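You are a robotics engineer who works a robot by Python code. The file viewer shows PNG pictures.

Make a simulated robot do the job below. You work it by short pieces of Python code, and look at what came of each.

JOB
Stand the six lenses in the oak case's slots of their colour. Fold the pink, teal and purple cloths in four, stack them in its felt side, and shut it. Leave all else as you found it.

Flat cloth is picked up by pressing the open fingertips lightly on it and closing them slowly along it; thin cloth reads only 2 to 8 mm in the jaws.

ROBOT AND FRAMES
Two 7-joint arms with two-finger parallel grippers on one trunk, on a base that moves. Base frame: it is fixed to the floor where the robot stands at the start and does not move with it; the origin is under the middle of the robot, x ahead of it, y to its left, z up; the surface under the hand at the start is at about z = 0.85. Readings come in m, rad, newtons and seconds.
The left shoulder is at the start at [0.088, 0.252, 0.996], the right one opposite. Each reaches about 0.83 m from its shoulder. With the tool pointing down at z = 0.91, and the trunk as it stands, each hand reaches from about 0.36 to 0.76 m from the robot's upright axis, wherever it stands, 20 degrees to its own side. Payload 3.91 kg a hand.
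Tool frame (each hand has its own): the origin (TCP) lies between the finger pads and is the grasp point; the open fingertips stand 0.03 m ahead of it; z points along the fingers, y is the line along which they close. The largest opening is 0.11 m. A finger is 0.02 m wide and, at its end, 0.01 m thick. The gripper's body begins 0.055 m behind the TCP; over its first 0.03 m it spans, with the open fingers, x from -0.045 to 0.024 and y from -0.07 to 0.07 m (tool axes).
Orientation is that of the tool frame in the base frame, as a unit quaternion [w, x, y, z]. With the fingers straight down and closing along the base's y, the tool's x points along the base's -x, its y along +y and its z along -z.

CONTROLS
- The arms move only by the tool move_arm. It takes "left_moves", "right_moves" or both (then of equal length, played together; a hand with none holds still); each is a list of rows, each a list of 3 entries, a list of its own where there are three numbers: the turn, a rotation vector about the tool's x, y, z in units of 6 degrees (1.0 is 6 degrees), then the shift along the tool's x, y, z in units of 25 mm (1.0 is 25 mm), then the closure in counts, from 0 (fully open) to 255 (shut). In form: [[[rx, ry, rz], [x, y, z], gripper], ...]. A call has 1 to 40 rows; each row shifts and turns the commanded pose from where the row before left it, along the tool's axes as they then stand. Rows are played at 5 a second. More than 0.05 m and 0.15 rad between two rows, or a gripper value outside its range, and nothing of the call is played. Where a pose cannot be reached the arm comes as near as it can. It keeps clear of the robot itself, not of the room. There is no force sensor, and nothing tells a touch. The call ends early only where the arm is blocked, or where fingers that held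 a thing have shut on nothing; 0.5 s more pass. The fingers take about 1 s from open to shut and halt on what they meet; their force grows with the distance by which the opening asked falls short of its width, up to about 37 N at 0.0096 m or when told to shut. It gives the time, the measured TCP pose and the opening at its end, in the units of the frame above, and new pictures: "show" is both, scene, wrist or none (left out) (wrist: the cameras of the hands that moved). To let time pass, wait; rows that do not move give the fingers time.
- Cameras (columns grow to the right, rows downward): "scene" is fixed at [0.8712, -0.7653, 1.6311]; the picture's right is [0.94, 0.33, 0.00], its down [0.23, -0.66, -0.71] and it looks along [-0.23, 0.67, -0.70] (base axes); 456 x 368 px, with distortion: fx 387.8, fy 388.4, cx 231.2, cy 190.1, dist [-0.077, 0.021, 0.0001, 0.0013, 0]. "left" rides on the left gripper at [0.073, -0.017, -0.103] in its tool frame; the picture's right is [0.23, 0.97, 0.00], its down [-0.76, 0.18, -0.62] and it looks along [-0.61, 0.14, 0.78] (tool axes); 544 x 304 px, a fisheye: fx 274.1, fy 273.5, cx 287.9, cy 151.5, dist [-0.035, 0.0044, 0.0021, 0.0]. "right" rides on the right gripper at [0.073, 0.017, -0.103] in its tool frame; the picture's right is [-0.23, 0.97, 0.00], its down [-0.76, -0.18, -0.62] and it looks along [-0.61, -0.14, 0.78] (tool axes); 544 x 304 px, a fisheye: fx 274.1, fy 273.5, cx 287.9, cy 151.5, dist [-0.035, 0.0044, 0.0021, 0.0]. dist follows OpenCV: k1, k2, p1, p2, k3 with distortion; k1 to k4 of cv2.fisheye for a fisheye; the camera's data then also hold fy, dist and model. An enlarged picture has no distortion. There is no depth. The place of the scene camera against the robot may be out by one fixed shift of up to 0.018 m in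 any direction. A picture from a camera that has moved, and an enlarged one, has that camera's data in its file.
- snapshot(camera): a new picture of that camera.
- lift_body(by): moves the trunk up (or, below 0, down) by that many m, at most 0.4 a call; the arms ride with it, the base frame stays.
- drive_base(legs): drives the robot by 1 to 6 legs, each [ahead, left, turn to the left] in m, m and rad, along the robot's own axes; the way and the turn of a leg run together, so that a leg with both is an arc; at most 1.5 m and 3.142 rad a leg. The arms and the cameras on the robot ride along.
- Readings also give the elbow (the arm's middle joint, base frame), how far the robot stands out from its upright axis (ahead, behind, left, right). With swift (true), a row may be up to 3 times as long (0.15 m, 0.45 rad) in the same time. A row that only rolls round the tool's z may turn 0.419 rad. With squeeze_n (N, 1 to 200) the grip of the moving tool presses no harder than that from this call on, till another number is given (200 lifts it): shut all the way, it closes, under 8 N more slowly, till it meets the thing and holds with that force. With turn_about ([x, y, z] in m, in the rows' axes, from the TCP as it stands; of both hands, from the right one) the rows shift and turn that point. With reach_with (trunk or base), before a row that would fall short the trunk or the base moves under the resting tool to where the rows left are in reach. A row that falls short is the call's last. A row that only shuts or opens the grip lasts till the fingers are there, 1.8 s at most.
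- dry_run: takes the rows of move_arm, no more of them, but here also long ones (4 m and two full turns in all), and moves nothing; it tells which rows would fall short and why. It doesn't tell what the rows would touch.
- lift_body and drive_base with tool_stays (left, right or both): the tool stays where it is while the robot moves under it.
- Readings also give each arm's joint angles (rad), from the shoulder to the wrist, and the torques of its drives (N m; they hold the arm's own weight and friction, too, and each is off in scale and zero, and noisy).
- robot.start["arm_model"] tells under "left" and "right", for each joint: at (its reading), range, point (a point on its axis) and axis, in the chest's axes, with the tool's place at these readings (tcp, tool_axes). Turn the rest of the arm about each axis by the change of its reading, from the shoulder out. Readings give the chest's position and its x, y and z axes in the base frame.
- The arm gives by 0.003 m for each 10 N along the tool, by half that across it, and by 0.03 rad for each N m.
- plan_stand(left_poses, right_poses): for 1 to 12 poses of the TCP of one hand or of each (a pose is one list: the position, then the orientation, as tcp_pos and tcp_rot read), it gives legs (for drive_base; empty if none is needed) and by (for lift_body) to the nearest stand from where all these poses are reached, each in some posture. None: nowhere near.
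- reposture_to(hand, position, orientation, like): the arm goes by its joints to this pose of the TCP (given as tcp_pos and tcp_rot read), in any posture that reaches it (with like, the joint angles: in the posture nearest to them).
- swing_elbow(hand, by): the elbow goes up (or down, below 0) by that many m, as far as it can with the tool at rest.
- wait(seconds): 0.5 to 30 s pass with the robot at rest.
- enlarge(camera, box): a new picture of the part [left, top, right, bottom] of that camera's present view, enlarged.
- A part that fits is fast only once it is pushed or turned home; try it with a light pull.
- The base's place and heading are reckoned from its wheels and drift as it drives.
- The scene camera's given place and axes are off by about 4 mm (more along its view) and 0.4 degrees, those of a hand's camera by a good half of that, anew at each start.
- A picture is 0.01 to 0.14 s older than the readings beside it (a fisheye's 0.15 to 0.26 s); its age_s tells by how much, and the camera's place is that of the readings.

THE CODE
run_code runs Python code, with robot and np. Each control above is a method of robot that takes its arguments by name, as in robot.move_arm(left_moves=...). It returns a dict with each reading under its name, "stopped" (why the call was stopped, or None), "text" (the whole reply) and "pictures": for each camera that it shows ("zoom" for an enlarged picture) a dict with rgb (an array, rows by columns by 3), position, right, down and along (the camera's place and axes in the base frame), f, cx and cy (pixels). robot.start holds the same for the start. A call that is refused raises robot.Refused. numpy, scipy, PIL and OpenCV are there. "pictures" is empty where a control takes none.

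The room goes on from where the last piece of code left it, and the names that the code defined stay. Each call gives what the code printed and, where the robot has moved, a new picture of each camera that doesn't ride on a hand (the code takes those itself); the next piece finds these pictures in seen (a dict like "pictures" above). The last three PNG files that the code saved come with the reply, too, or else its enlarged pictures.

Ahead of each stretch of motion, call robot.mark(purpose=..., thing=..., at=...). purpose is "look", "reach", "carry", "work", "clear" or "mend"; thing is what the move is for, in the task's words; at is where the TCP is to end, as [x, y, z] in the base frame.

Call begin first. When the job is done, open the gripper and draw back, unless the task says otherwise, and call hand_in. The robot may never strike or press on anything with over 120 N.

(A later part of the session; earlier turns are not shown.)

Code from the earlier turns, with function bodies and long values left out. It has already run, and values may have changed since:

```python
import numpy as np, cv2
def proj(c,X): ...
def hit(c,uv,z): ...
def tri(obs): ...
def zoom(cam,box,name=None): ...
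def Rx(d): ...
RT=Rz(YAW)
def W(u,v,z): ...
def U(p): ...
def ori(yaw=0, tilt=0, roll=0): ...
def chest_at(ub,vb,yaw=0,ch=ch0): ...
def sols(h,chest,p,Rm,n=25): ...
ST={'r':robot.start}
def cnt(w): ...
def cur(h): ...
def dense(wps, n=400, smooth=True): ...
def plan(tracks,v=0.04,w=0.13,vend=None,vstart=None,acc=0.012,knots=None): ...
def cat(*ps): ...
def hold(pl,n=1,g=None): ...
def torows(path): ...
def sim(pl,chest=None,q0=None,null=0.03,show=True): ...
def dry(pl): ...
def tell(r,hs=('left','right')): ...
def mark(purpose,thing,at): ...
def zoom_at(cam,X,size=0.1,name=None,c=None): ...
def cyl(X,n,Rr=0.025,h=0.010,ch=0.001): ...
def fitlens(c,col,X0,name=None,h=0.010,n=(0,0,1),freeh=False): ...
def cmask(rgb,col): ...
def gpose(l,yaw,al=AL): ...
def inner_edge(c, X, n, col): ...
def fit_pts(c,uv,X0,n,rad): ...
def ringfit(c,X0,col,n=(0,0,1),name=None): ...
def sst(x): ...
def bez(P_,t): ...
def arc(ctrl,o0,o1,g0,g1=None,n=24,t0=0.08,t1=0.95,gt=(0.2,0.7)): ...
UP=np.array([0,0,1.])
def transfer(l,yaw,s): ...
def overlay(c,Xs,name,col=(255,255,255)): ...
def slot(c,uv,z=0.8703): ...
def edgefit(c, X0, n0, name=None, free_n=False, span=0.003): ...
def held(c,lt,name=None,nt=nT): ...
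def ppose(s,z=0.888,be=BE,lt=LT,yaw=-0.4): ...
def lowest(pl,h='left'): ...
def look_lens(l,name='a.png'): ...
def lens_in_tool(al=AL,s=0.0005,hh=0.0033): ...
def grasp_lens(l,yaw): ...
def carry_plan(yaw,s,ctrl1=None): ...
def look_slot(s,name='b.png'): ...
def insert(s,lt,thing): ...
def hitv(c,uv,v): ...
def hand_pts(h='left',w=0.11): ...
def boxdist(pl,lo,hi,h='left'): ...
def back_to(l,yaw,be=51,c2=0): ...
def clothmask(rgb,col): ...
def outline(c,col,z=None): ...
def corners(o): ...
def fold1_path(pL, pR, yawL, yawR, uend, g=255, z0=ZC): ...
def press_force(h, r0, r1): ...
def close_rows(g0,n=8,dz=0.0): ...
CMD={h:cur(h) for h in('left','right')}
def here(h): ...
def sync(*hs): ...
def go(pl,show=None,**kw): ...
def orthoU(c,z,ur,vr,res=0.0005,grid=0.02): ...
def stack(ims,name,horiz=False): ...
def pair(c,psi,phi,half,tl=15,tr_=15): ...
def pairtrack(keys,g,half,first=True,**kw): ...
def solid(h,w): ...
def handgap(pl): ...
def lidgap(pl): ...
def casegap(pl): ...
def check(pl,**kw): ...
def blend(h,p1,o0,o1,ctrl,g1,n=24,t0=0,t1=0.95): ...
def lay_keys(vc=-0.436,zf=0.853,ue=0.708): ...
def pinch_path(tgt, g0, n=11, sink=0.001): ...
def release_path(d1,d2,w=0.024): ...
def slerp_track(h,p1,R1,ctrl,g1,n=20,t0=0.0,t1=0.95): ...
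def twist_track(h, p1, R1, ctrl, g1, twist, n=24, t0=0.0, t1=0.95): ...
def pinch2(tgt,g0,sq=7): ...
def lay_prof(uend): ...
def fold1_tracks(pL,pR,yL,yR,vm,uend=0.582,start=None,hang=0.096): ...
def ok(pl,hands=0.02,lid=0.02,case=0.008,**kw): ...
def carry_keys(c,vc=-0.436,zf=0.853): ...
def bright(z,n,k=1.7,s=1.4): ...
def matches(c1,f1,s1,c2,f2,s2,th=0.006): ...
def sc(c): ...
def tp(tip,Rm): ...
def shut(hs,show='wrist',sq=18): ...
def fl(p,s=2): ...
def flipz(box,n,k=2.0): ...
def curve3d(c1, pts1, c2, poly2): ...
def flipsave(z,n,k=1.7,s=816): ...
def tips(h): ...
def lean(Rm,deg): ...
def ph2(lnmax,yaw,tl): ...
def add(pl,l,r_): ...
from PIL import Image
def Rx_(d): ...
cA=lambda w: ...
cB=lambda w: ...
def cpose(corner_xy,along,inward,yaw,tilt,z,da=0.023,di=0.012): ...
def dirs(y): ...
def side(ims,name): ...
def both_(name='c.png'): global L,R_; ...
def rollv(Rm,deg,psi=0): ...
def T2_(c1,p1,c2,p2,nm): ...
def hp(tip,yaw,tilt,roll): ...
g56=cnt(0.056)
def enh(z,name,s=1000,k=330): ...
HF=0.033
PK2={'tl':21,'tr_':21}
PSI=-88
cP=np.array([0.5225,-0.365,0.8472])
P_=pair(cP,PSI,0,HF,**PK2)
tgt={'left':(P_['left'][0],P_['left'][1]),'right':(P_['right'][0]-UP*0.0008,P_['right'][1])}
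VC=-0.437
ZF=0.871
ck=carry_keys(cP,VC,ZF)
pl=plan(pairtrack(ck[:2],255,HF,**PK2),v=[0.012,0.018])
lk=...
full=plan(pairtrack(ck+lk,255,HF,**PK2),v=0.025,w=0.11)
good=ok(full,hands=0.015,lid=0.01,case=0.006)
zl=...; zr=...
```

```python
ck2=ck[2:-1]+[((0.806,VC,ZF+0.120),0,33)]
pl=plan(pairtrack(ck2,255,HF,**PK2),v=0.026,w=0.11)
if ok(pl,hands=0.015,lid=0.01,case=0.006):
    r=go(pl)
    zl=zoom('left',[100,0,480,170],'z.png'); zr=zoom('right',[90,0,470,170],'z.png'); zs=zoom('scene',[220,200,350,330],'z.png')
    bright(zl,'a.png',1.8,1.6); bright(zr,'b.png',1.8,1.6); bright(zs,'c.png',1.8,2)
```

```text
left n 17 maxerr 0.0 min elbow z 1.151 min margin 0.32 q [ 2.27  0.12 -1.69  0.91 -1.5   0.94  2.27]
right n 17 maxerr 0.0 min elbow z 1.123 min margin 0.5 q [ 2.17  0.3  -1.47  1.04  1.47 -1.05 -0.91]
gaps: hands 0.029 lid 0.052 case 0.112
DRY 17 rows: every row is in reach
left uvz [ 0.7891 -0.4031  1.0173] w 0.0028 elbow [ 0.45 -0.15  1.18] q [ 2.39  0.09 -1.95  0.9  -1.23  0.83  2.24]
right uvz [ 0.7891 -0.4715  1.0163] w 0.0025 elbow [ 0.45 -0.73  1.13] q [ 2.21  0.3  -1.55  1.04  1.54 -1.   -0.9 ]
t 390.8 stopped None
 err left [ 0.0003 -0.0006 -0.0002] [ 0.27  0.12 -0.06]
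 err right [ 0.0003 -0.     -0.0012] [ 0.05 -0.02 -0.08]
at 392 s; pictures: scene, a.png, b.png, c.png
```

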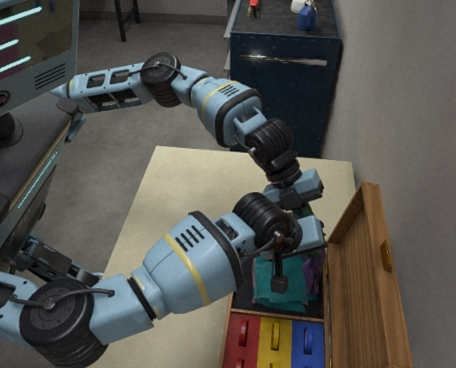

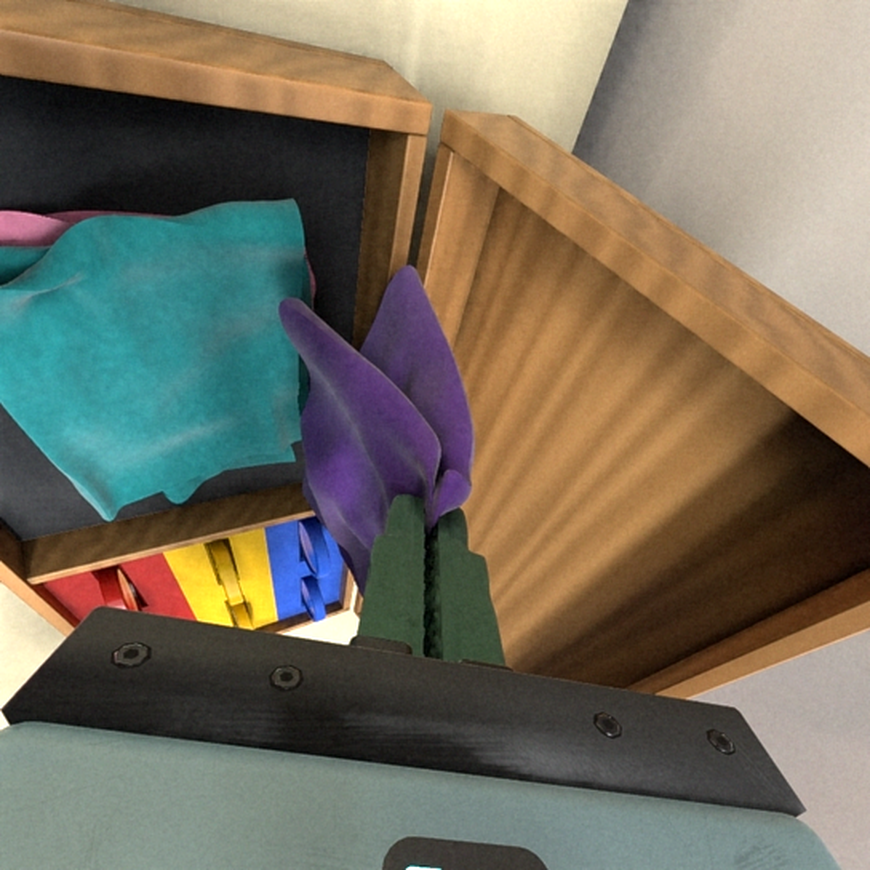

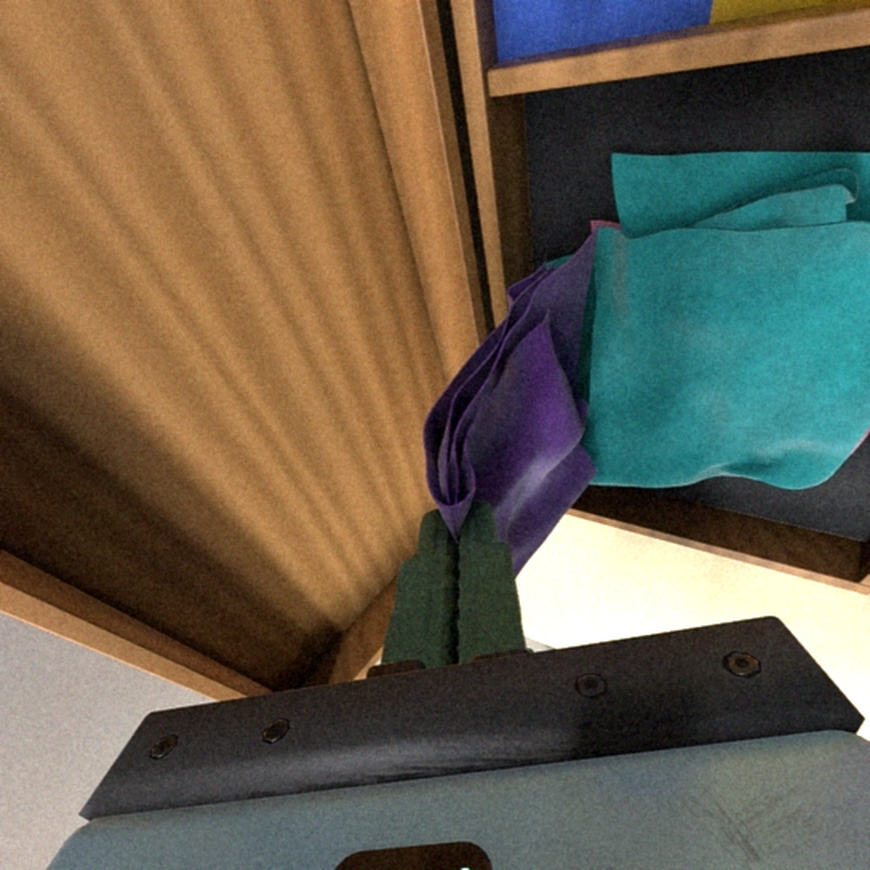

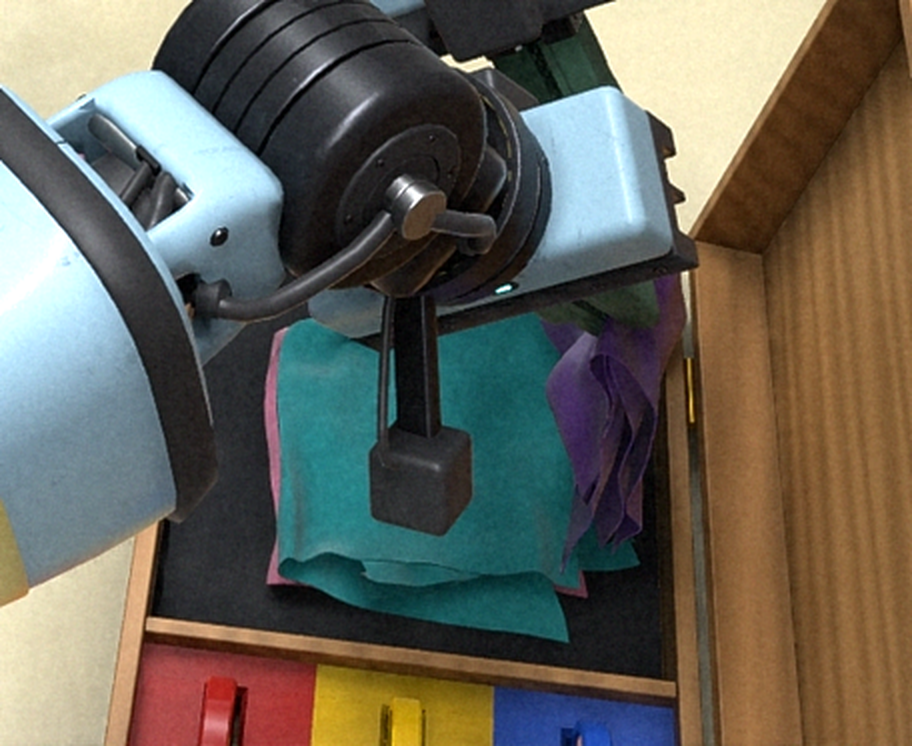

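```python
SS=sc(zs)
T2_(zr,(592/1.6,233/1.6),SS,(563/2,571/2),'C')
T2_(zr,(549/1.6,312/1.6),SS,(584/2,510/2),'B dart')
T2_(zr,(545/1.6,264/1.6),SS,(612/2,548/2),'D?')
T2_(zr,(508/1.6,291/1.6),SS,(640/2,535/2),'A?')
for nm,px in (('near fold end',(287,300)),('far fold end',(410,266))):
    print(nm,[U(hit(zl,(px[0]/1.6,px[1]/1.6),z)).round(3) for z in (0.885,0.895,0.905)])
print('case corner',U(hit(zl,(430/1.6,102/1.6),0.8815)).round(3),'divider',U(hit(zr,(490/1.6,96/1.6),0.8815)).round(3))
print('teal far-left',U(hit(zl,(295/1.6,200/1.6),0.866)).round(3),'teal top corner',U(hit(zr,(598/1.6,228/1.6),0.864)).round(3))
```

```text
C [ 0.797 -0.502  0.892] [0.0007, 0.0007]
B dart [ 0.801 -0.492  0.92 ] [0.0003, 0.0003]
D? [ 0.814 -0.492  0.895] [0.0016, 0.0016]
A? [ 0.823 -0.491  0.907] [0.0004, 0.0004]
near fold end [array([[ 0.793, -0.398,  0.885]]), array([[ 0.79 , -0.393,  0.895]]), array([[ 0.787, -0.387,  0.905]])]
far fold end [array([[ 0.847, -0.387,  0.885]]), array([[ 0.841, -0.382,  0.895]]), array([[ 0.835, -0.377,  0.905]])]
case corner [[ 0.847 -0.34   0.881]] divider [[ 0.836 -0.535  0.881]]
teal far-left [[ 0.805 -0.374  0.866]] teal top corner [[ 0.804 -0.492  0.864]]
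at 392 s; pictures: none, as the robot has not moved
```

```python
VC=-0.434
lk=[((0.802,VC,0.976),0,33),((0.794,VC,0.961),0,33),((0.768,VC,0.936),0,31),((0.738,VC,0.909),0,28),((0.713,VC,0.889),0,25),((0.700,VC,0.8795),0,24)]
pl=plan(pairtrack(lk,255,HF,**PK2),v=[0.009,0.011,0.015,0.015,0.013,0.009])
if ok(pl,hands=0.015,lid=0.01,case=0.006):
    r=go(pl)
    zl=zoom('left',[100,0,480,170],'z.png'); zr=zoom('right',[90,0,470,170],'z.png'); zs=zoom('scene',[220,220,340,330],'z.png')
    bright(zl,'a.png',1.8,1.6); bright(zr,'b.png',1.8,1.6); bright(zs,'c.png',1.8,2)
```

```text
left n 13 maxerr 0.0 min elbow z 1.144 min margin 0.32 q [ 2.28  0.29 -1.92  1.43 -1.58  0.79  2.68]
right n 13 maxerr 0.0 min elbow z 1.077 min margin 0.7 q [ 2.04  0.48 -1.56  1.52  1.35 -1.03 -0.57]
gaps: hands 0.029 lid 0.052 case 0.03
DRY 13 rows: every row is in reach
left uvz [ 0.6877 -0.3998  0.9088] w 0.0028 elbow [ 0.44 -0.1   1.18] q [ 2.42  0.22 -2.15  1.43 -1.39  0.62  2.67]
right uvz [ 0.6873 -0.4688  0.907 ] w 0.0025 elbow [ 0.43 -0.78  1.1 ] q [ 2.12  0.48 -1.68  1.51  1.42 -0.95 -0.56]
t 394.8 stopped None
 err left [ 0.0005 -0.0002  0.0004] [-0.21 -0.39  0.05]
 err right [ 0.0001 -0.0003 -0.0014] [-0.02  0.19 -0.15]
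at 395 s; pictures: scene, a.png, b.png, c.png
```

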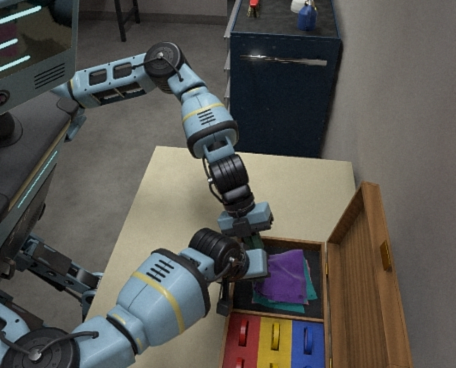

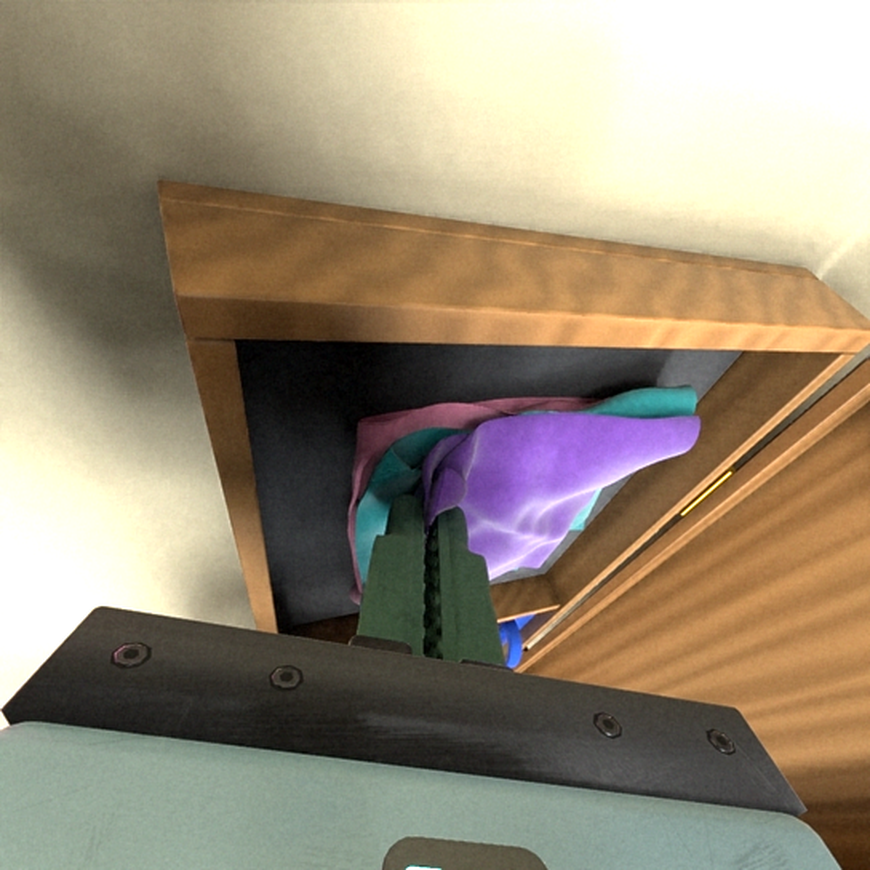

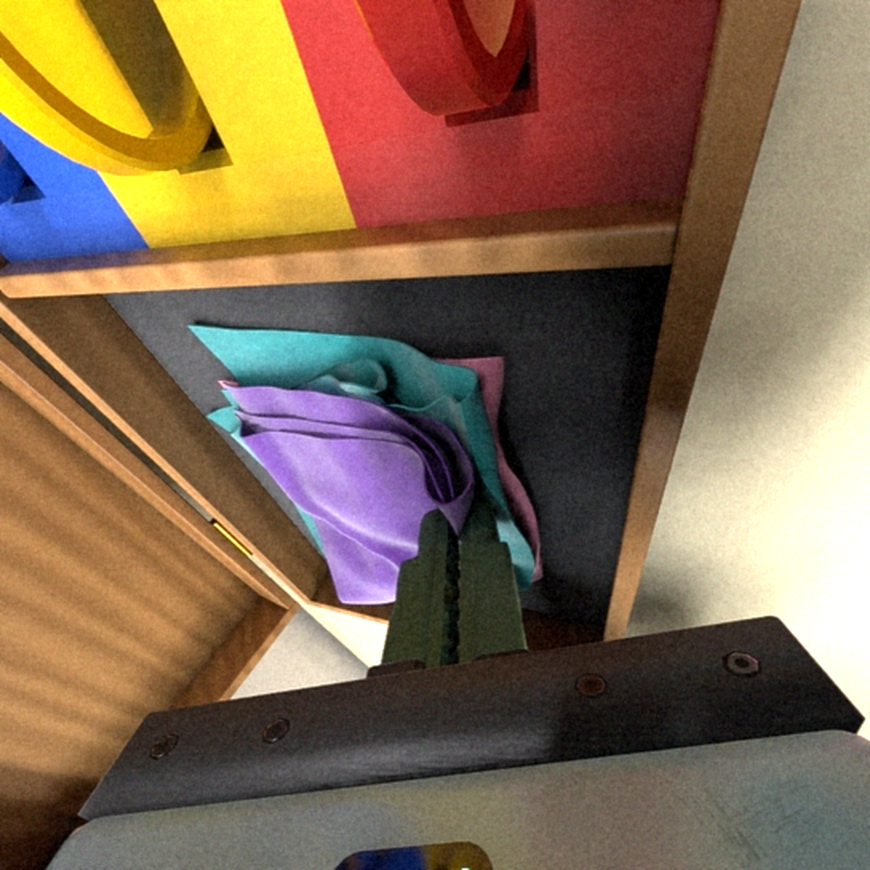

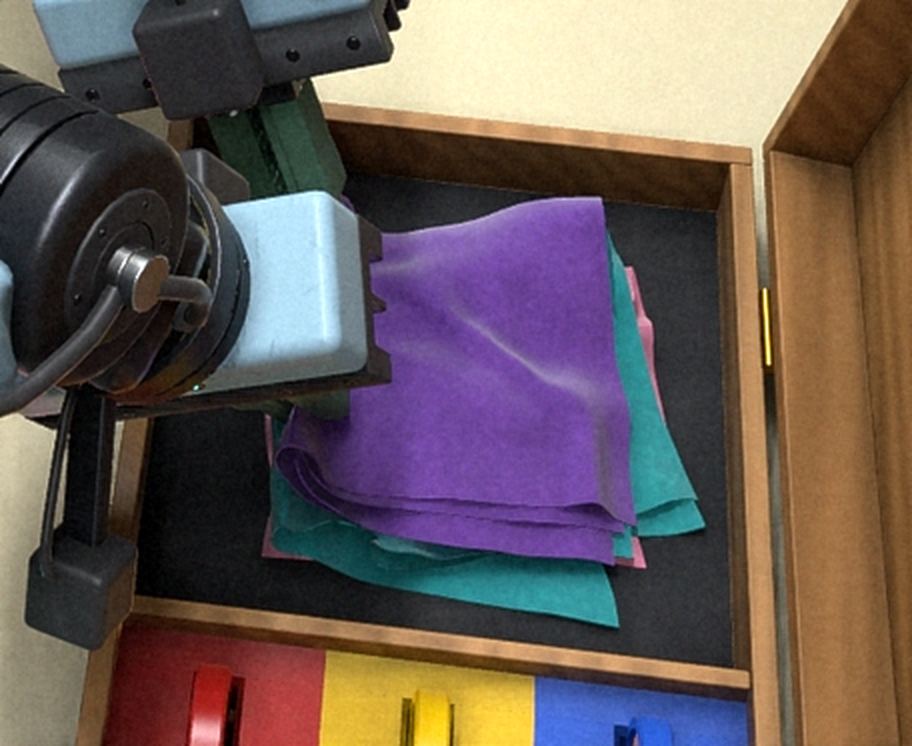

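```python
pl=release_path((-0.013,0,0.004),(-0.022,0,0.085),w=0.022)
if ok(pl,hands=0.015,lid=0.01,case=0.004):
    mark('clear','purple cloth',pl['left'][-1][0])
    r=go(pl)
    zl=zoom('left',[100,0,480,170],'z.png'); zr=zoom('right',[90,0,470,170],'z.png'); zs=zoom('scene',[220,220,340,330],'z.png')
    bright(zl,'a.png',1.6,1.6); bright(zr,'b.png',1.6,1.6); bright(zs,'c.png',1.8,2)
```

```text
left n 7 maxerr 0.0 min elbow z 1.181 min margin 0.27 q [ 2.51  0.31 -1.97  1.52 -1.38  0.83  2.68]
right n 7 maxerr 0.0 min elbow z 1.097 min margin 0.75 q [ 2.21  0.52 -1.56  1.6   1.48 -1.12 -0.52]
gaps: hands 0.029 lid 0.126 case 0.009
DRY 7 rows: every row is in reach
left uvz [ 0.6656 -0.3992  0.9929] w 0.0219 elbow [ 0.42 -0.09  1.23] q [ 2.56  0.28 -2.06  1.51 -1.3   0.76  2.66]
right uvz [ 0.6653 -0.4689  0.9935] w 0.0225 elbow [ 0.42 -0.79  1.14] q [ 2.25  0.52 -1.61  1.6   1.52 -1.09 -0.52]
t 396.9 stopped None
 err left [ 0.0004  0.0004 -0.0005] [-0.28  0.14  0.2 ]
 err right [ 0.0002 -0.0004  0.0001] [-0.02  0.19 -0.15]
at 397 s; pictures: scene, a.png, b.png, c.png
```

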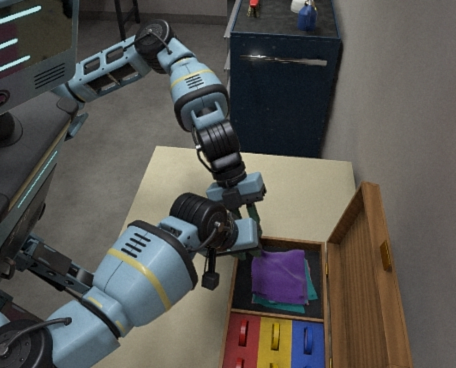

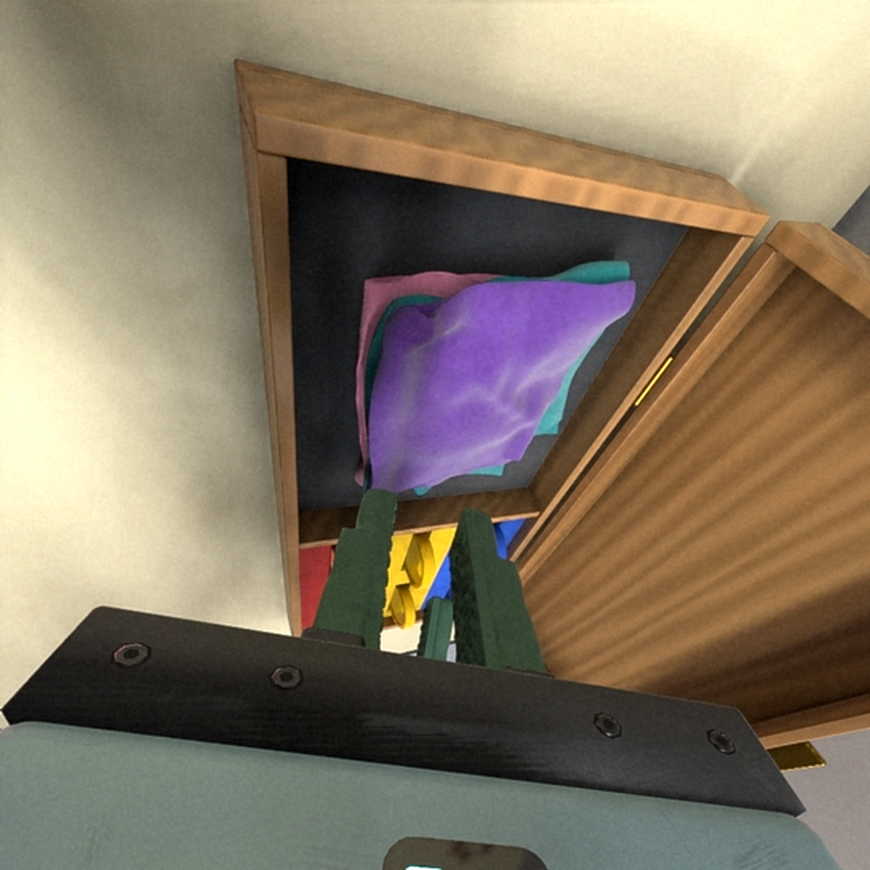

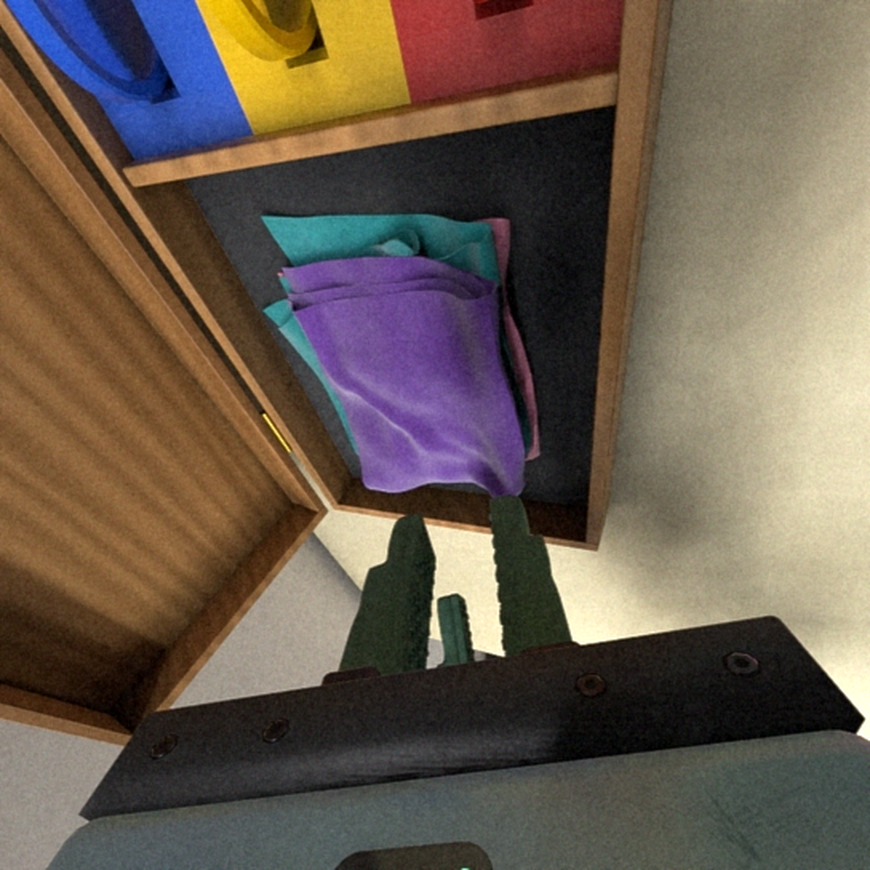

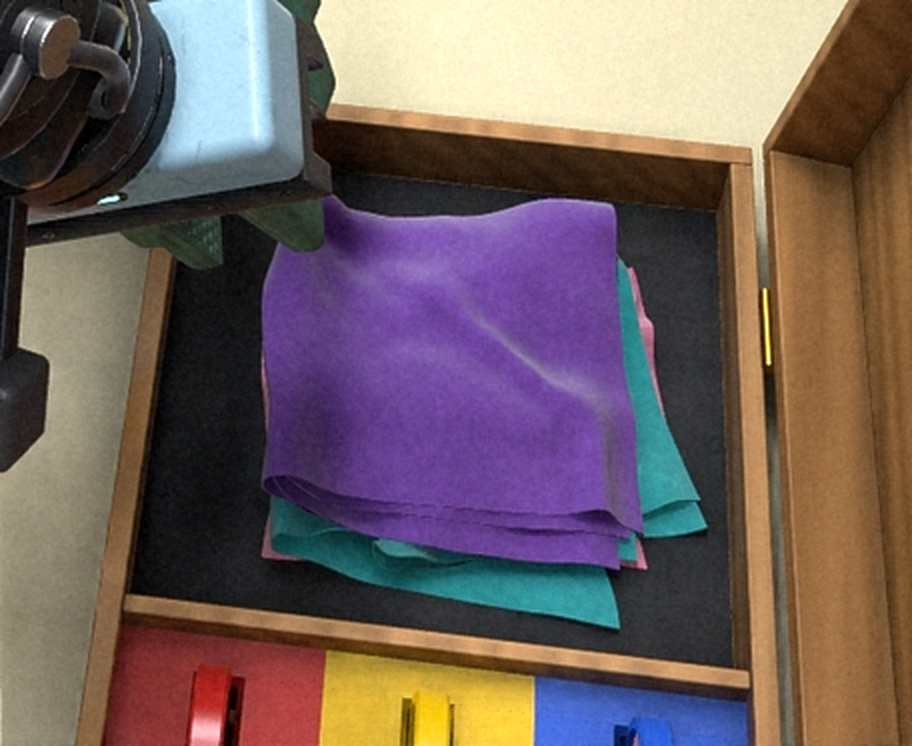

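```python
L=robot.snapshot(camera='left')['pictures']['left']; R_=robot.snapshot(camera='right')['pictures']['right']
print(proj(L,W(0.90,-0.52,1.10)[None]),proj(R_,W(0.90,-0.52,1.10)[None]))
zt1=zoom('scene',[360,225,415,285],'z.png'); bright(zt1,'a.png',1.7,2)
zt2=zoom('left',[430,215,544,304],'z.png'); bright(zt2,'b.png',1.5,1.6)
zt3=zoom('scene',[310,175,440,368],'z.png'); bright(zt3,'c.png',1.6,2.4)
```

```text
[[471.2716 235.8356]] [[-14.1468 172.1401]]
at 397 s; pictures: b.png, z.png, c.png
```

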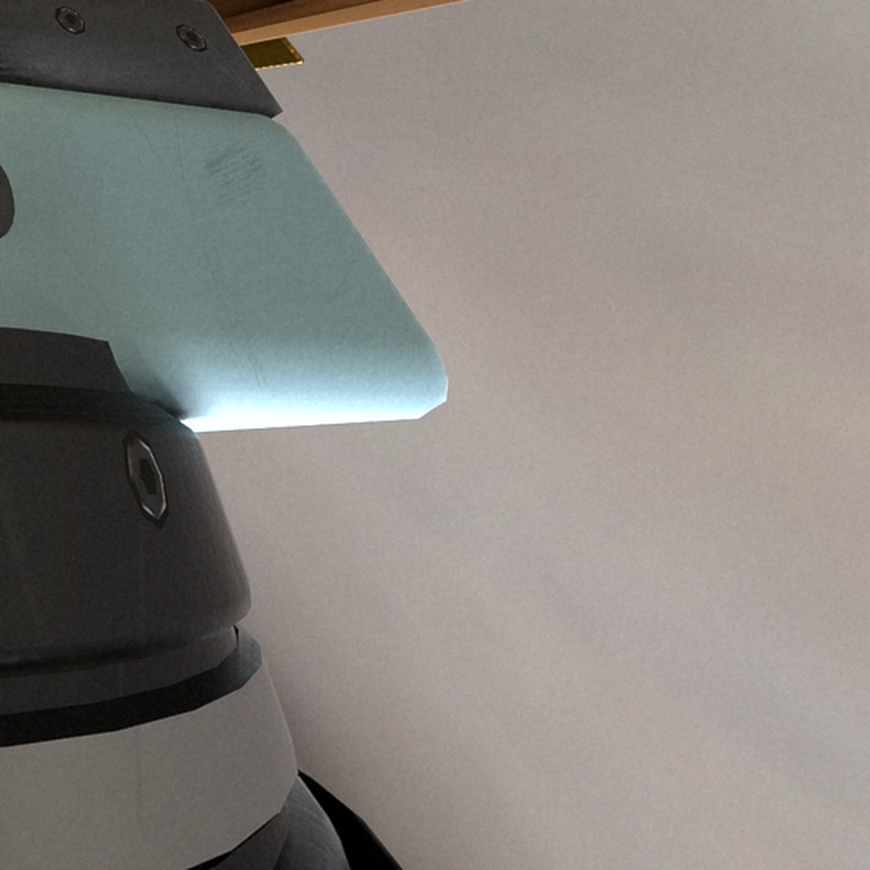

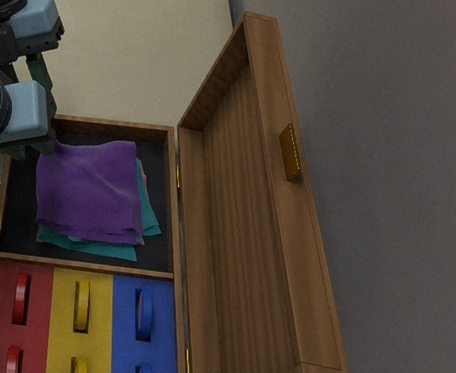

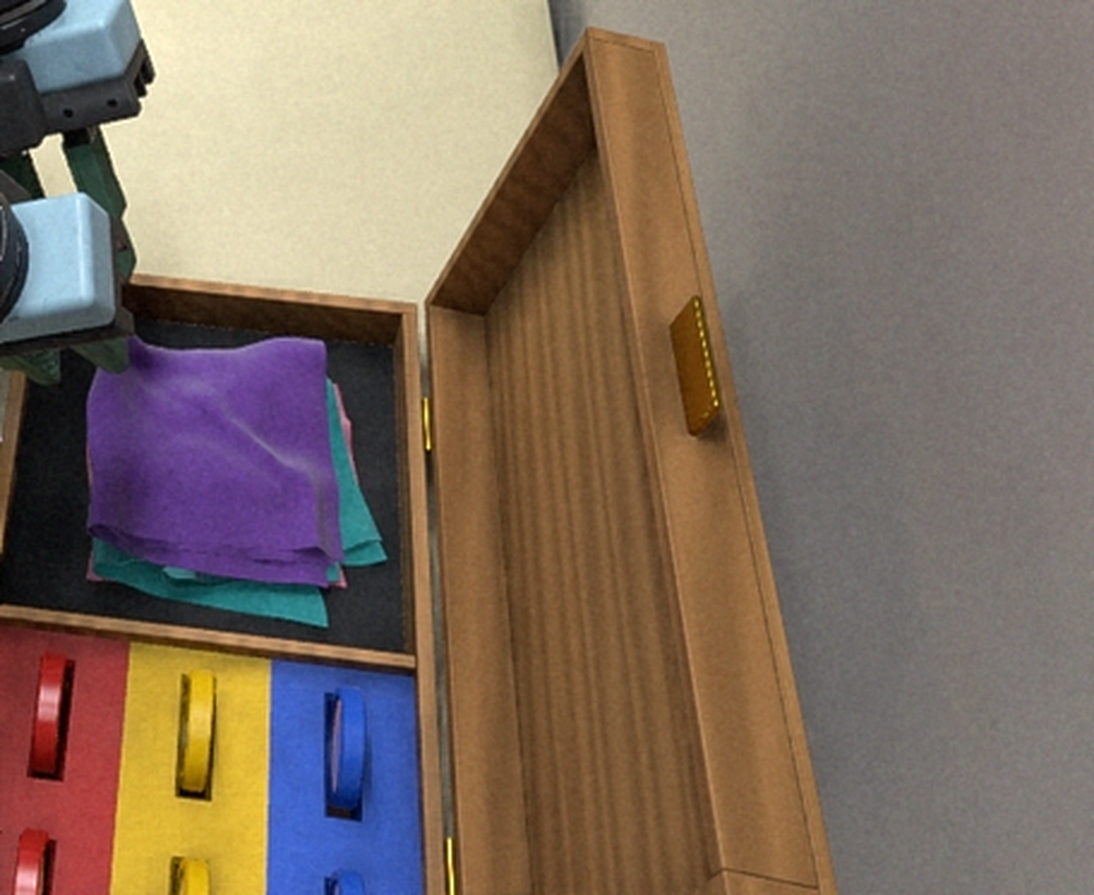

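```python
S3=sc(zt3); k_=2.4
X=T2_(zt2,(302/1.6,63/1.6),S3,(696/k_,297/k_),'tab top left'); Xu=U(X)
def onv(c,px,v):
    a=U(hit(c,px,0.85))[0]; b=U(c['position']); t=(v-b[1])/(a[1]-b[1]); return b+t*(a-b)
print('tab top right',U(hit(S3,(716/k_,408/k_),Xu[2])).round(4))
vr_=U(hit(S3,(716/k_,408/k_),Xu[2]))[0][1]
print('base L',onv(S3,(671/k_,326/k_),Xu[1]).round(4),'base R',onv(S3,(691/k_,434/k_),vr_).round(4))
print('lid L inner',onv(S3,(587/k_,29/k_),-0.331).round(4),'outer',onv(S3,(664/k_,44/k_),-0.331).round(4),'hinge end',onv(S3,(426/k_,303/k_),-0.331).round(4),'box corner',U(hit(S3,(416/k_,305/k_),0.8815)).round(4))
print('lid R inner',onv(S3,(722/k_,870/k_),-0.708).round(4),'outer',onv(S3,(831/k_,888/k_),-0.708).round(4))
print('hinges',U(hit(S3,(426/k_,425/k_),0.8825)).round(4),U(hit(S3,(450/k_,865/k_),0.8825)).round(4))
print('hinge left cam',U(hit(zl,(654/1.6,381/1.6),0.8825)).round(4),'right cam',U(hit(zr,(277/1.6,432/1.6),0.8825)).round(4)); T2_(zl,(654/1.6,381/1.6),zr,(277/1.6,432/1.6),'hinge')
bright(zt1,'a.png',1.7,2)
zt4=zoom('left',[420,170,544,280],'z.png'); bright(zt4,'b.png',1.5,1.6)
zt5=zoom('right',[0,130,100,260],'z.png'); bright(zt5,'c.png',1.8,1.6)
```

```text
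tab top left [ 0.902 -0.503  1.107] [0.0032, 0.0032]
tab top right [[ 0.9031 -0.5481  1.1073]]
base L [ 0.8977 -0.5028  1.0939] base R [ 0.8992 -0.5481  1.0906]
lid L inner [ 0.8874 -0.331   1.0843] outer [ 0.9221 -0.331   1.0794] hinge end [ 0.8515 -0.331   0.8811] box corner [[ 0.8461 -0.3334  0.8815]]
lid R inner [ 0.8803 -0.708   1.106 ] outer [ 0.9109 -0.708   1.1037]
hinges [[ 0.848  -0.4094  0.8825]] [[ 0.8488 -0.6243  0.8825]]
hinge left cam [[ 0.8509 -0.4192  0.8825]] right cam [[ 0.8485 -0.413   0.8825]]
hinge [ 0.845 -0.416  0.886] [0.0007, 0.0007]
at 397 s; pictures: b.png, z.png, c.png
```

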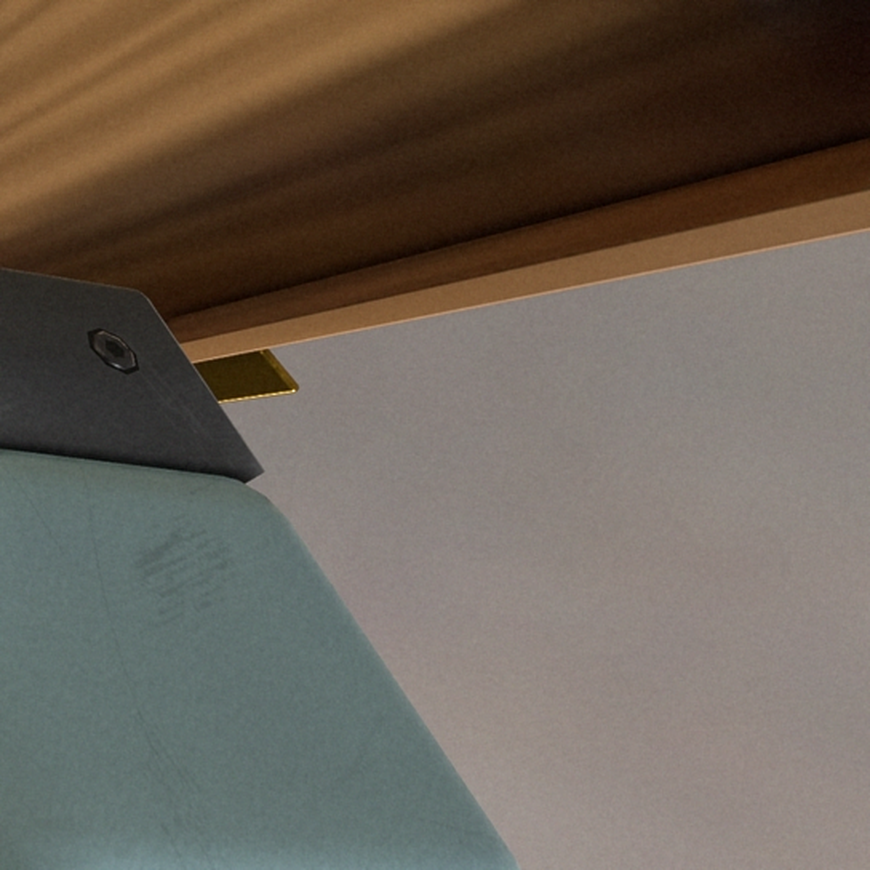

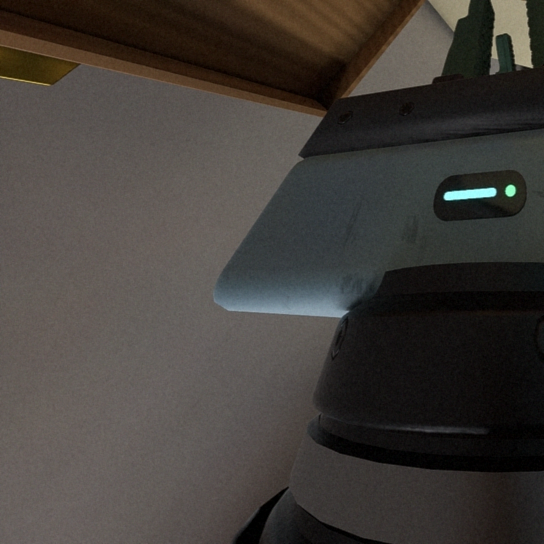

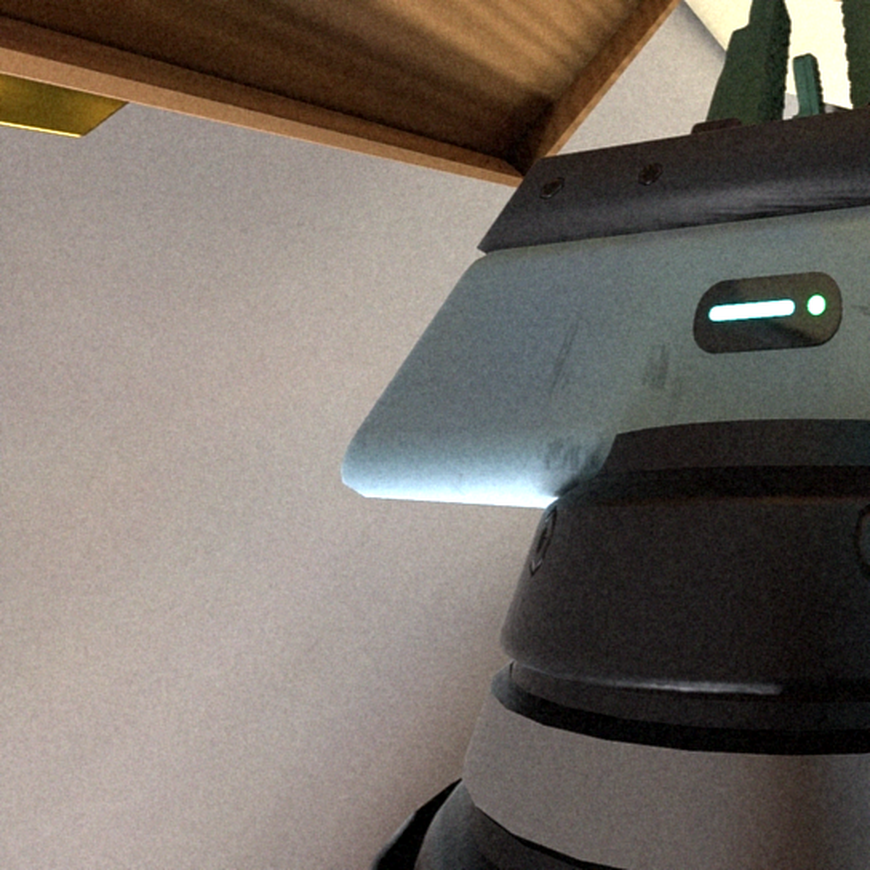

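```python
T2_(zt4,(298/1.6,390/1.6),zt5,(80/1.6,137/1.6),'tab top left (hands)')
T2_(zt5,(80/1.6,137/1.6),S3,(696/2.4,297/2.4),'tab top left (right+scene)')
HG=np.array([0.848,0.8825]); VT=-0.526
def lidpt(th,r,d): t=np.radians(th); return HG+r*np.array([-np.cos(t),np.sin(t)])+d*np.array([np.sin(t),np.cos(t)])
print(lidpt(100,0.206,0),lidpt(100,0.206,0.035),lidpt(100,0.226,0.015))
RP,DP,SP=0.2215,0.015,0.006
def lidpose(th,phi,back=0):
    Rm=ori(0,90-phi); q=lidpt(th,RP,DP); return W(q[0],VT,q[1])-Rm[:,2]*(0.03-SP+back),Rm
g75=cnt(0.072)
pre=lidpose(100,38,0.055)
pr0=CMD['right'][0]; pl0=CMD['left'][0]
trR=twist_track('right',pre[0],pre[1],[pr0+W(0.0,-0.03,0.07),pre[0]+W(-0.07,-0.01,0.02)],g75,-90,t0=0.1,t1=0.9,n=40)
pl_r=plan({'right':trR},v=0.035,w=0.14); n=len(pl_r['right'])
Rl_=lean(ori(250,12),12); pe=tp((0.56,-0.17,1.0),Rl_)
trL=slerp_track('left',pe,Rl_,[pl0+W(-0.01,0.09,0.015),pe+W(0.03,-0.05,0)],0,n=400,t0=0.1,t1=0.9)
m=n-3
rowsL=[trL[int(round(400*(0.5*sst(min(1,i/(m-1)))+0.5*min(1,i/(m-1)))))] for i in range(n)]
pl={'left':rowsL,'right':pl_r['right']}
good=ok(pl,hands=0.02,lid=0.015); print(n,good,handgap(pl).round(3),lidgap(pl).round(3))
arcR=[(*lidpose(th,38-6*(100-th)/100),cnt(0.04)) for th in np.linspace(100,0,21)]
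q=sim({'right':pl['right']+[(*lidpose(100,38,0.025),g75)]+arcR})
```

```text
tab top left (hands) [ 0.898 -0.502  1.103] [0.0008, 0.0008]
tab top left (right+scene) [ 0.905 -0.499  1.105] [0.0018, 0.0018]
[0.8838 1.0854] [0.9182 1.0793] [0.902  1.1025]
left n 16 maxerr 0.0 min elbow z 1.171 min margin 0.34 q [ 2.47  0.95 -1.68  1.89 -1.3   1.45  2.14]
right n 16 maxerr 0.0 min elbow z 1.144 min margin 0.6 q [ 2.34  0.2  -1.46  0.88  1.07 -1.14  0.75]
gaps: hands 0.029 lid 0.032 case 0.075
DRY 16 rows: every row is in reach
17 True [0.029 0.048 0.073 0.099 0.125 0.15  0.175 0.198 0.221 0.244 0.266 0.279 0.29  0.301 0.298 0.298 0.3  ] [0.162 0.163 0.162 0.157 0.148 0.14  0.131 0.122 0.112 0.103 0.094 0.084 0.074 0.065 0.055 0.041 0.032]
right n 38 maxerr 0.0 min elbow z 1.047 min margin 0.35 q [ 1.94  0.64 -1.68  2.15  0.34 -1.49  1.64]
at 397 s; pictures: scene
```

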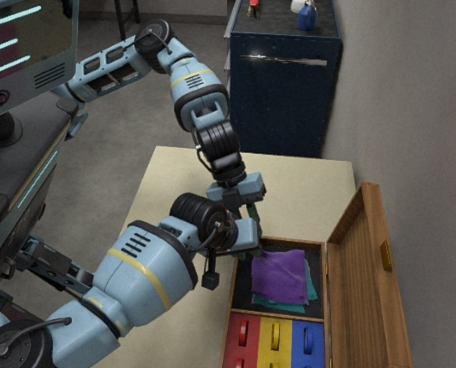

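```python
mark('reach','lid of the oak case',lidpose(100,38)[0])
r=go(pl)
R_=robot.snapshot(camera='right')['pictures']['right']
Image.fromarray(R_['rgb']).resize((1088,608),Image.LANCZOS).save('a.png')
c=proj(R_,W(0.90,VT,1.095)[None])[0]; print(c)
zr=zoom('right',[int(c[0]-70),max(0,int(c[1]-70)),int(c[0]+70),int(c[1]+70)],'z.png'); bright(zr,'b.png',1.4,2)
zt1=zoom('scene',[350,215,420,285],'z.png'); bright(zt1,'c.png',1.7,2)
```

```text
left uvz [ 0.5562 -0.1641  1.0292] w 0.1099 elbow [0.32 0.1  1.2 ] q [ 2.65  0.92 -1.93  1.88 -1.21  1.33  2.1 ]
right uvz [ 0.8401 -0.5257  1.1457] w 0.0722 elbow [ 0.44 -0.69  1.2 ] q [ 2.41  0.2  -1.64  0.87  1.21 -1.07  0.78]
t 400.5 stopped None
 err left [0.0002 0.0001 0.0001] [0.08 0.2  0.15]
 err right [ 0.0011  0.0003 -0.001 ] [-0.25  0.03  0.19]
[286.8037  71.2945]
at 401 s; pictures: scene, b.png, z.png, c.png
```

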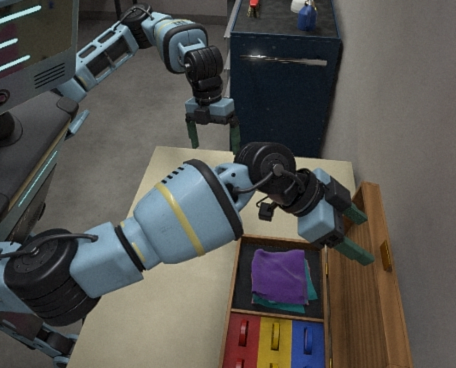

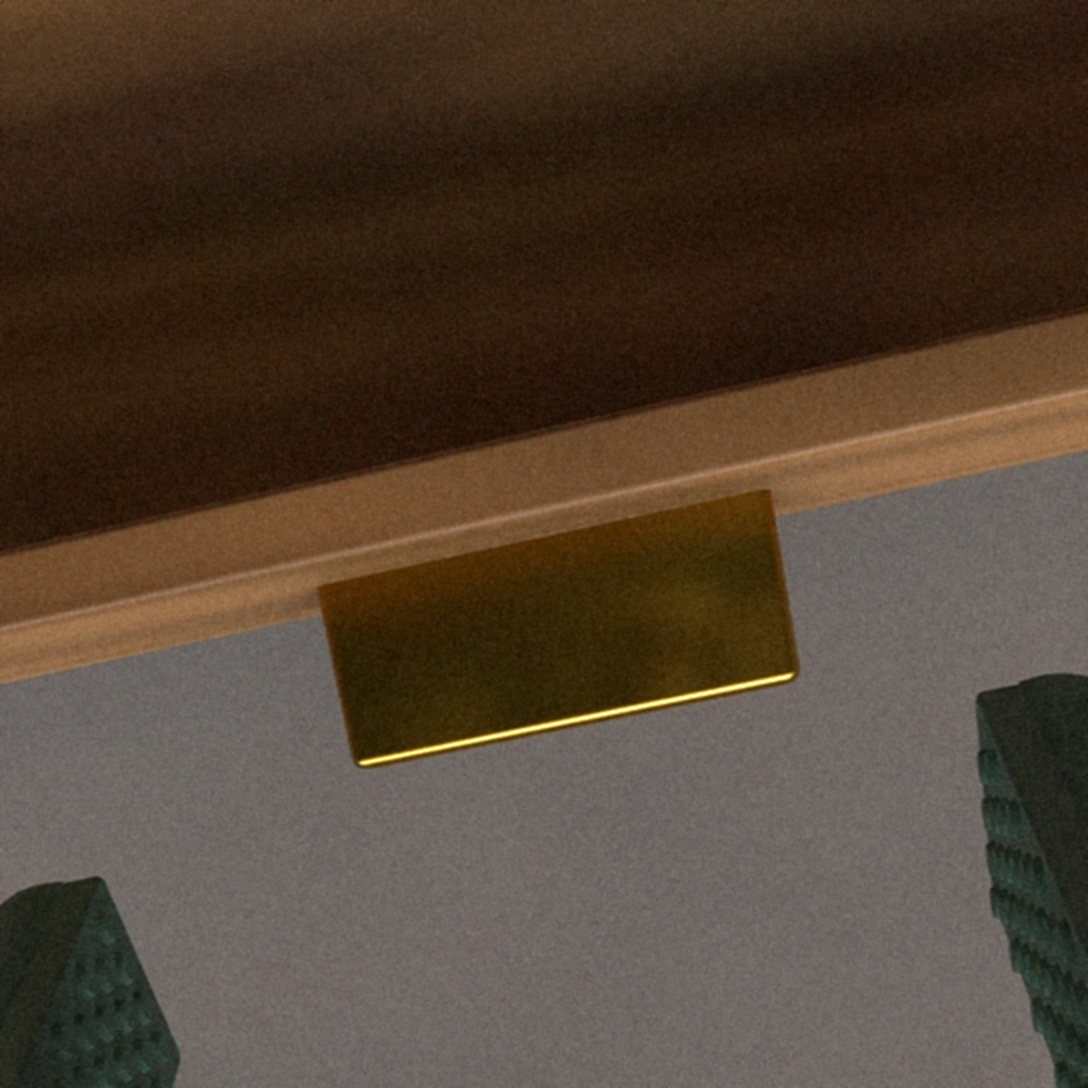

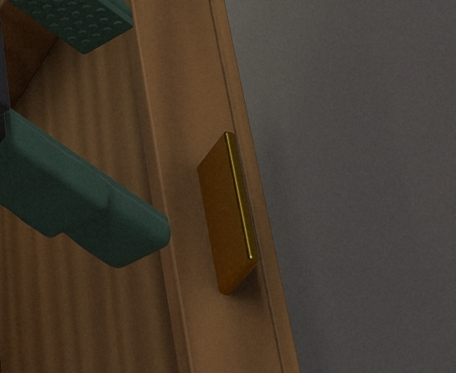

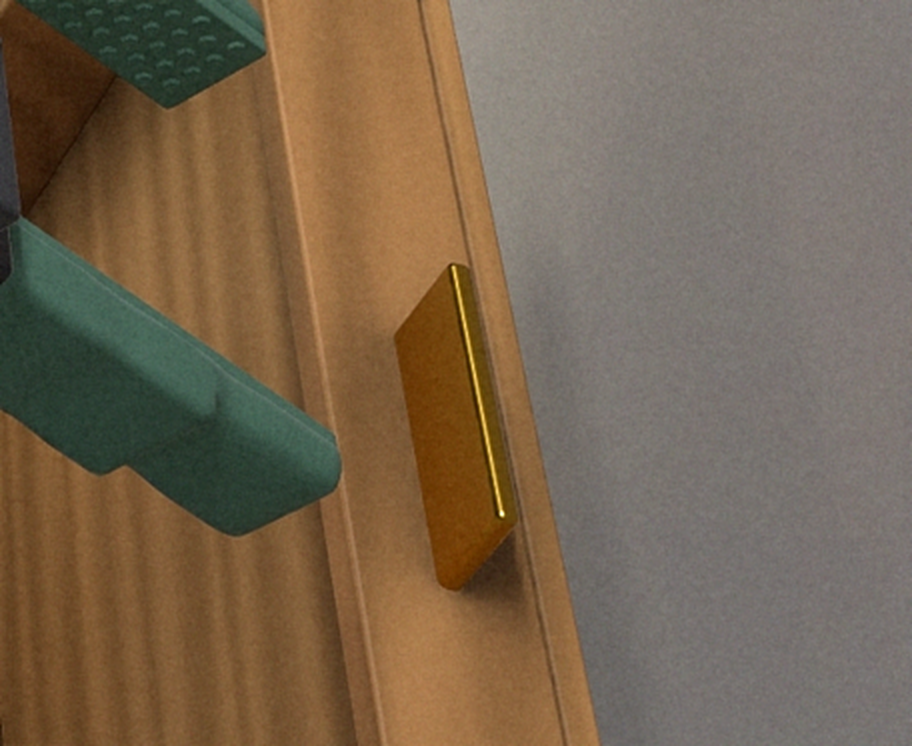

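```python
S1=sc(zt1)
for nm,a,b in [('top+',(799,680),(449,264)),('top-',(356,769),(497,521)),('base+',(771,488),(393,336)),('base-',(318,587),(440,586))]:
    X,e=tri([(zr,(a[0]/2,a[1]/2)),(S1,(b[0]/2,b[1]/2))]); print(nm,U(X).round(4),e)
X,e=tri([(zr,(799/2,680/2)),(zt5,(80/1.6,137/1.6))]); print('right cam twice',U(X).round(4),e)
X,e=tri([(zr,(799/2,680/2)),(zt5,(80/1.6,137/1.6)),(zt4,(298/1.6,390/1.6))]); print('three',U(X).round(4),e)
def onu(c,px,u):
    b=U(c['position']); a=U(hit(c,px,b[2]-0.001 if False else 0.0))[0]; return None
def ray(c,px):
    d=c['right']*(px[0]-c['cx'])/c['f']+c['down']*(px[1]-c['cy'])/c['f']+c['along']; return U(c['position']),RT.T@(np.array(d)/np.linalg.norm(d))
zr_={k:(np.array(v) if k in('right','down','along','position') else v) for k,v in zr.items()}
for u_ in (0.897,0.900,0.903):
    out=[]
    for nm,a,du in [('top+',(799,680),0),('top-',(356,769),0),('base+',(771,488),-0.0034),('base-',(318,587),-0.0034),('rimedge',(545,512),-0.017)]:
        o,d=ray(zr_,(a[0]/2,a[1]/2)); out.append((o+d*(u_+du-o[0])/d[0]).round(4))
    print(u_,out)
```

```text
top+ [ 0.9016 -0.5011  1.1081] [0.0016, 0.0016]
top- [ 0.9017 -0.5488  1.1073] [0.0012, 0.0012]
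base+ [ 0.898  -0.5009  1.0892] [0.0013, 0.0013]
base- [ 0.8983 -0.5485  1.0888] [0.0013, 0.0013]
right cam twice [ 0.9081 -0.5009  1.1049] [0.0013, 0.0013]
three [ 0.9007 -0.5025  1.1049] [0.0023, 0.0021, 0.0012]
0.897 [array([ 0.897 , -0.5025,  1.1081]), array([ 0.897 , -0.5487,  1.1077]), array([ 0.8936, -0.502 ,  1.0899]), array([ 0.8936, -0.5485,  1.0895]), array([ 0.88  , -0.5232,  1.0921])]
0.9 [array([ 0.9   , -0.5023,  1.1074]), array([ 0.9   , -0.5493,  1.1069]), array([ 0.8966, -0.5019,  1.0888]), array([ 0.8966, -0.5492,  1.0885]), array([ 0.883 , -0.5235,  1.091 ])]
0.903 [array([ 0.903 , -0.5022,  1.1067]), array([ 0.903 , -0.55  ,  1.1062]), array([ 0.8996, -0.5017,  1.0878]), array([ 0.8996, -0.5498,  1.0874]), array([ 0.886 , -0.5237,  1.0899])]
at 401 s; pictures: none, as the robot has not moved
```

```python
RP,DP,SP=0.2255,0.016,0.007; VT=-0.5255
gp=lidpose(100,38)
pl=plan({'right':[here('right'),(lidpose(100,38,0.025)[0],gp[1],cnt(0.068)),(gp[0],gp[1],cnt(0.060))]},v=[0.018,0.010],vend=0.003)
d=dry(pl)
if 'every row' in d['text']:
    r0=ST['r']; r=go(pl,squeeze_n=12)
    print(press_force('right',r0,r))
    if not r['stopped']:
        r=go(hold({'right':[here('right')]},1,255),squeeze_n=12)
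    zt1=zoom('scene',[355,220,420,285],'z.png'); bright(zt1,'c.png',1.7,2)
    zr=zoom('right',[190,40,390,200],'z.png'); bright(zr,'b.png',1.4,1.7)
```

```text
DRY 5 rows: every row is in reach
right uvz [ 0.8851 -0.5259  1.1152] w 0.0612 elbow [ 0.45 -0.61  1.17] q [ 2.31 -0.04 -1.57  0.34  1.27 -0.94  0.48]
t 402.0 stopped None
 err right [ 0.0003 -0.0004 -0.0008] [-0.11  0.15  0.15]
[ 1.2  0.1 -0.8]
right uvz [ 0.8853 -0.5268  1.1151] w 0.0499 elbow [ 0.45 -0.61  1.17] q [ 2.31 -0.04 -1.57  0.34  1.27 -0.94  0.48]
t 403.1 stopped None
 err right [ 0.0005 -0.0013 -0.0009] [-0.06  0.15  0.04]
at 403 s; pictures: scene, c.png, z.png, b.png
```

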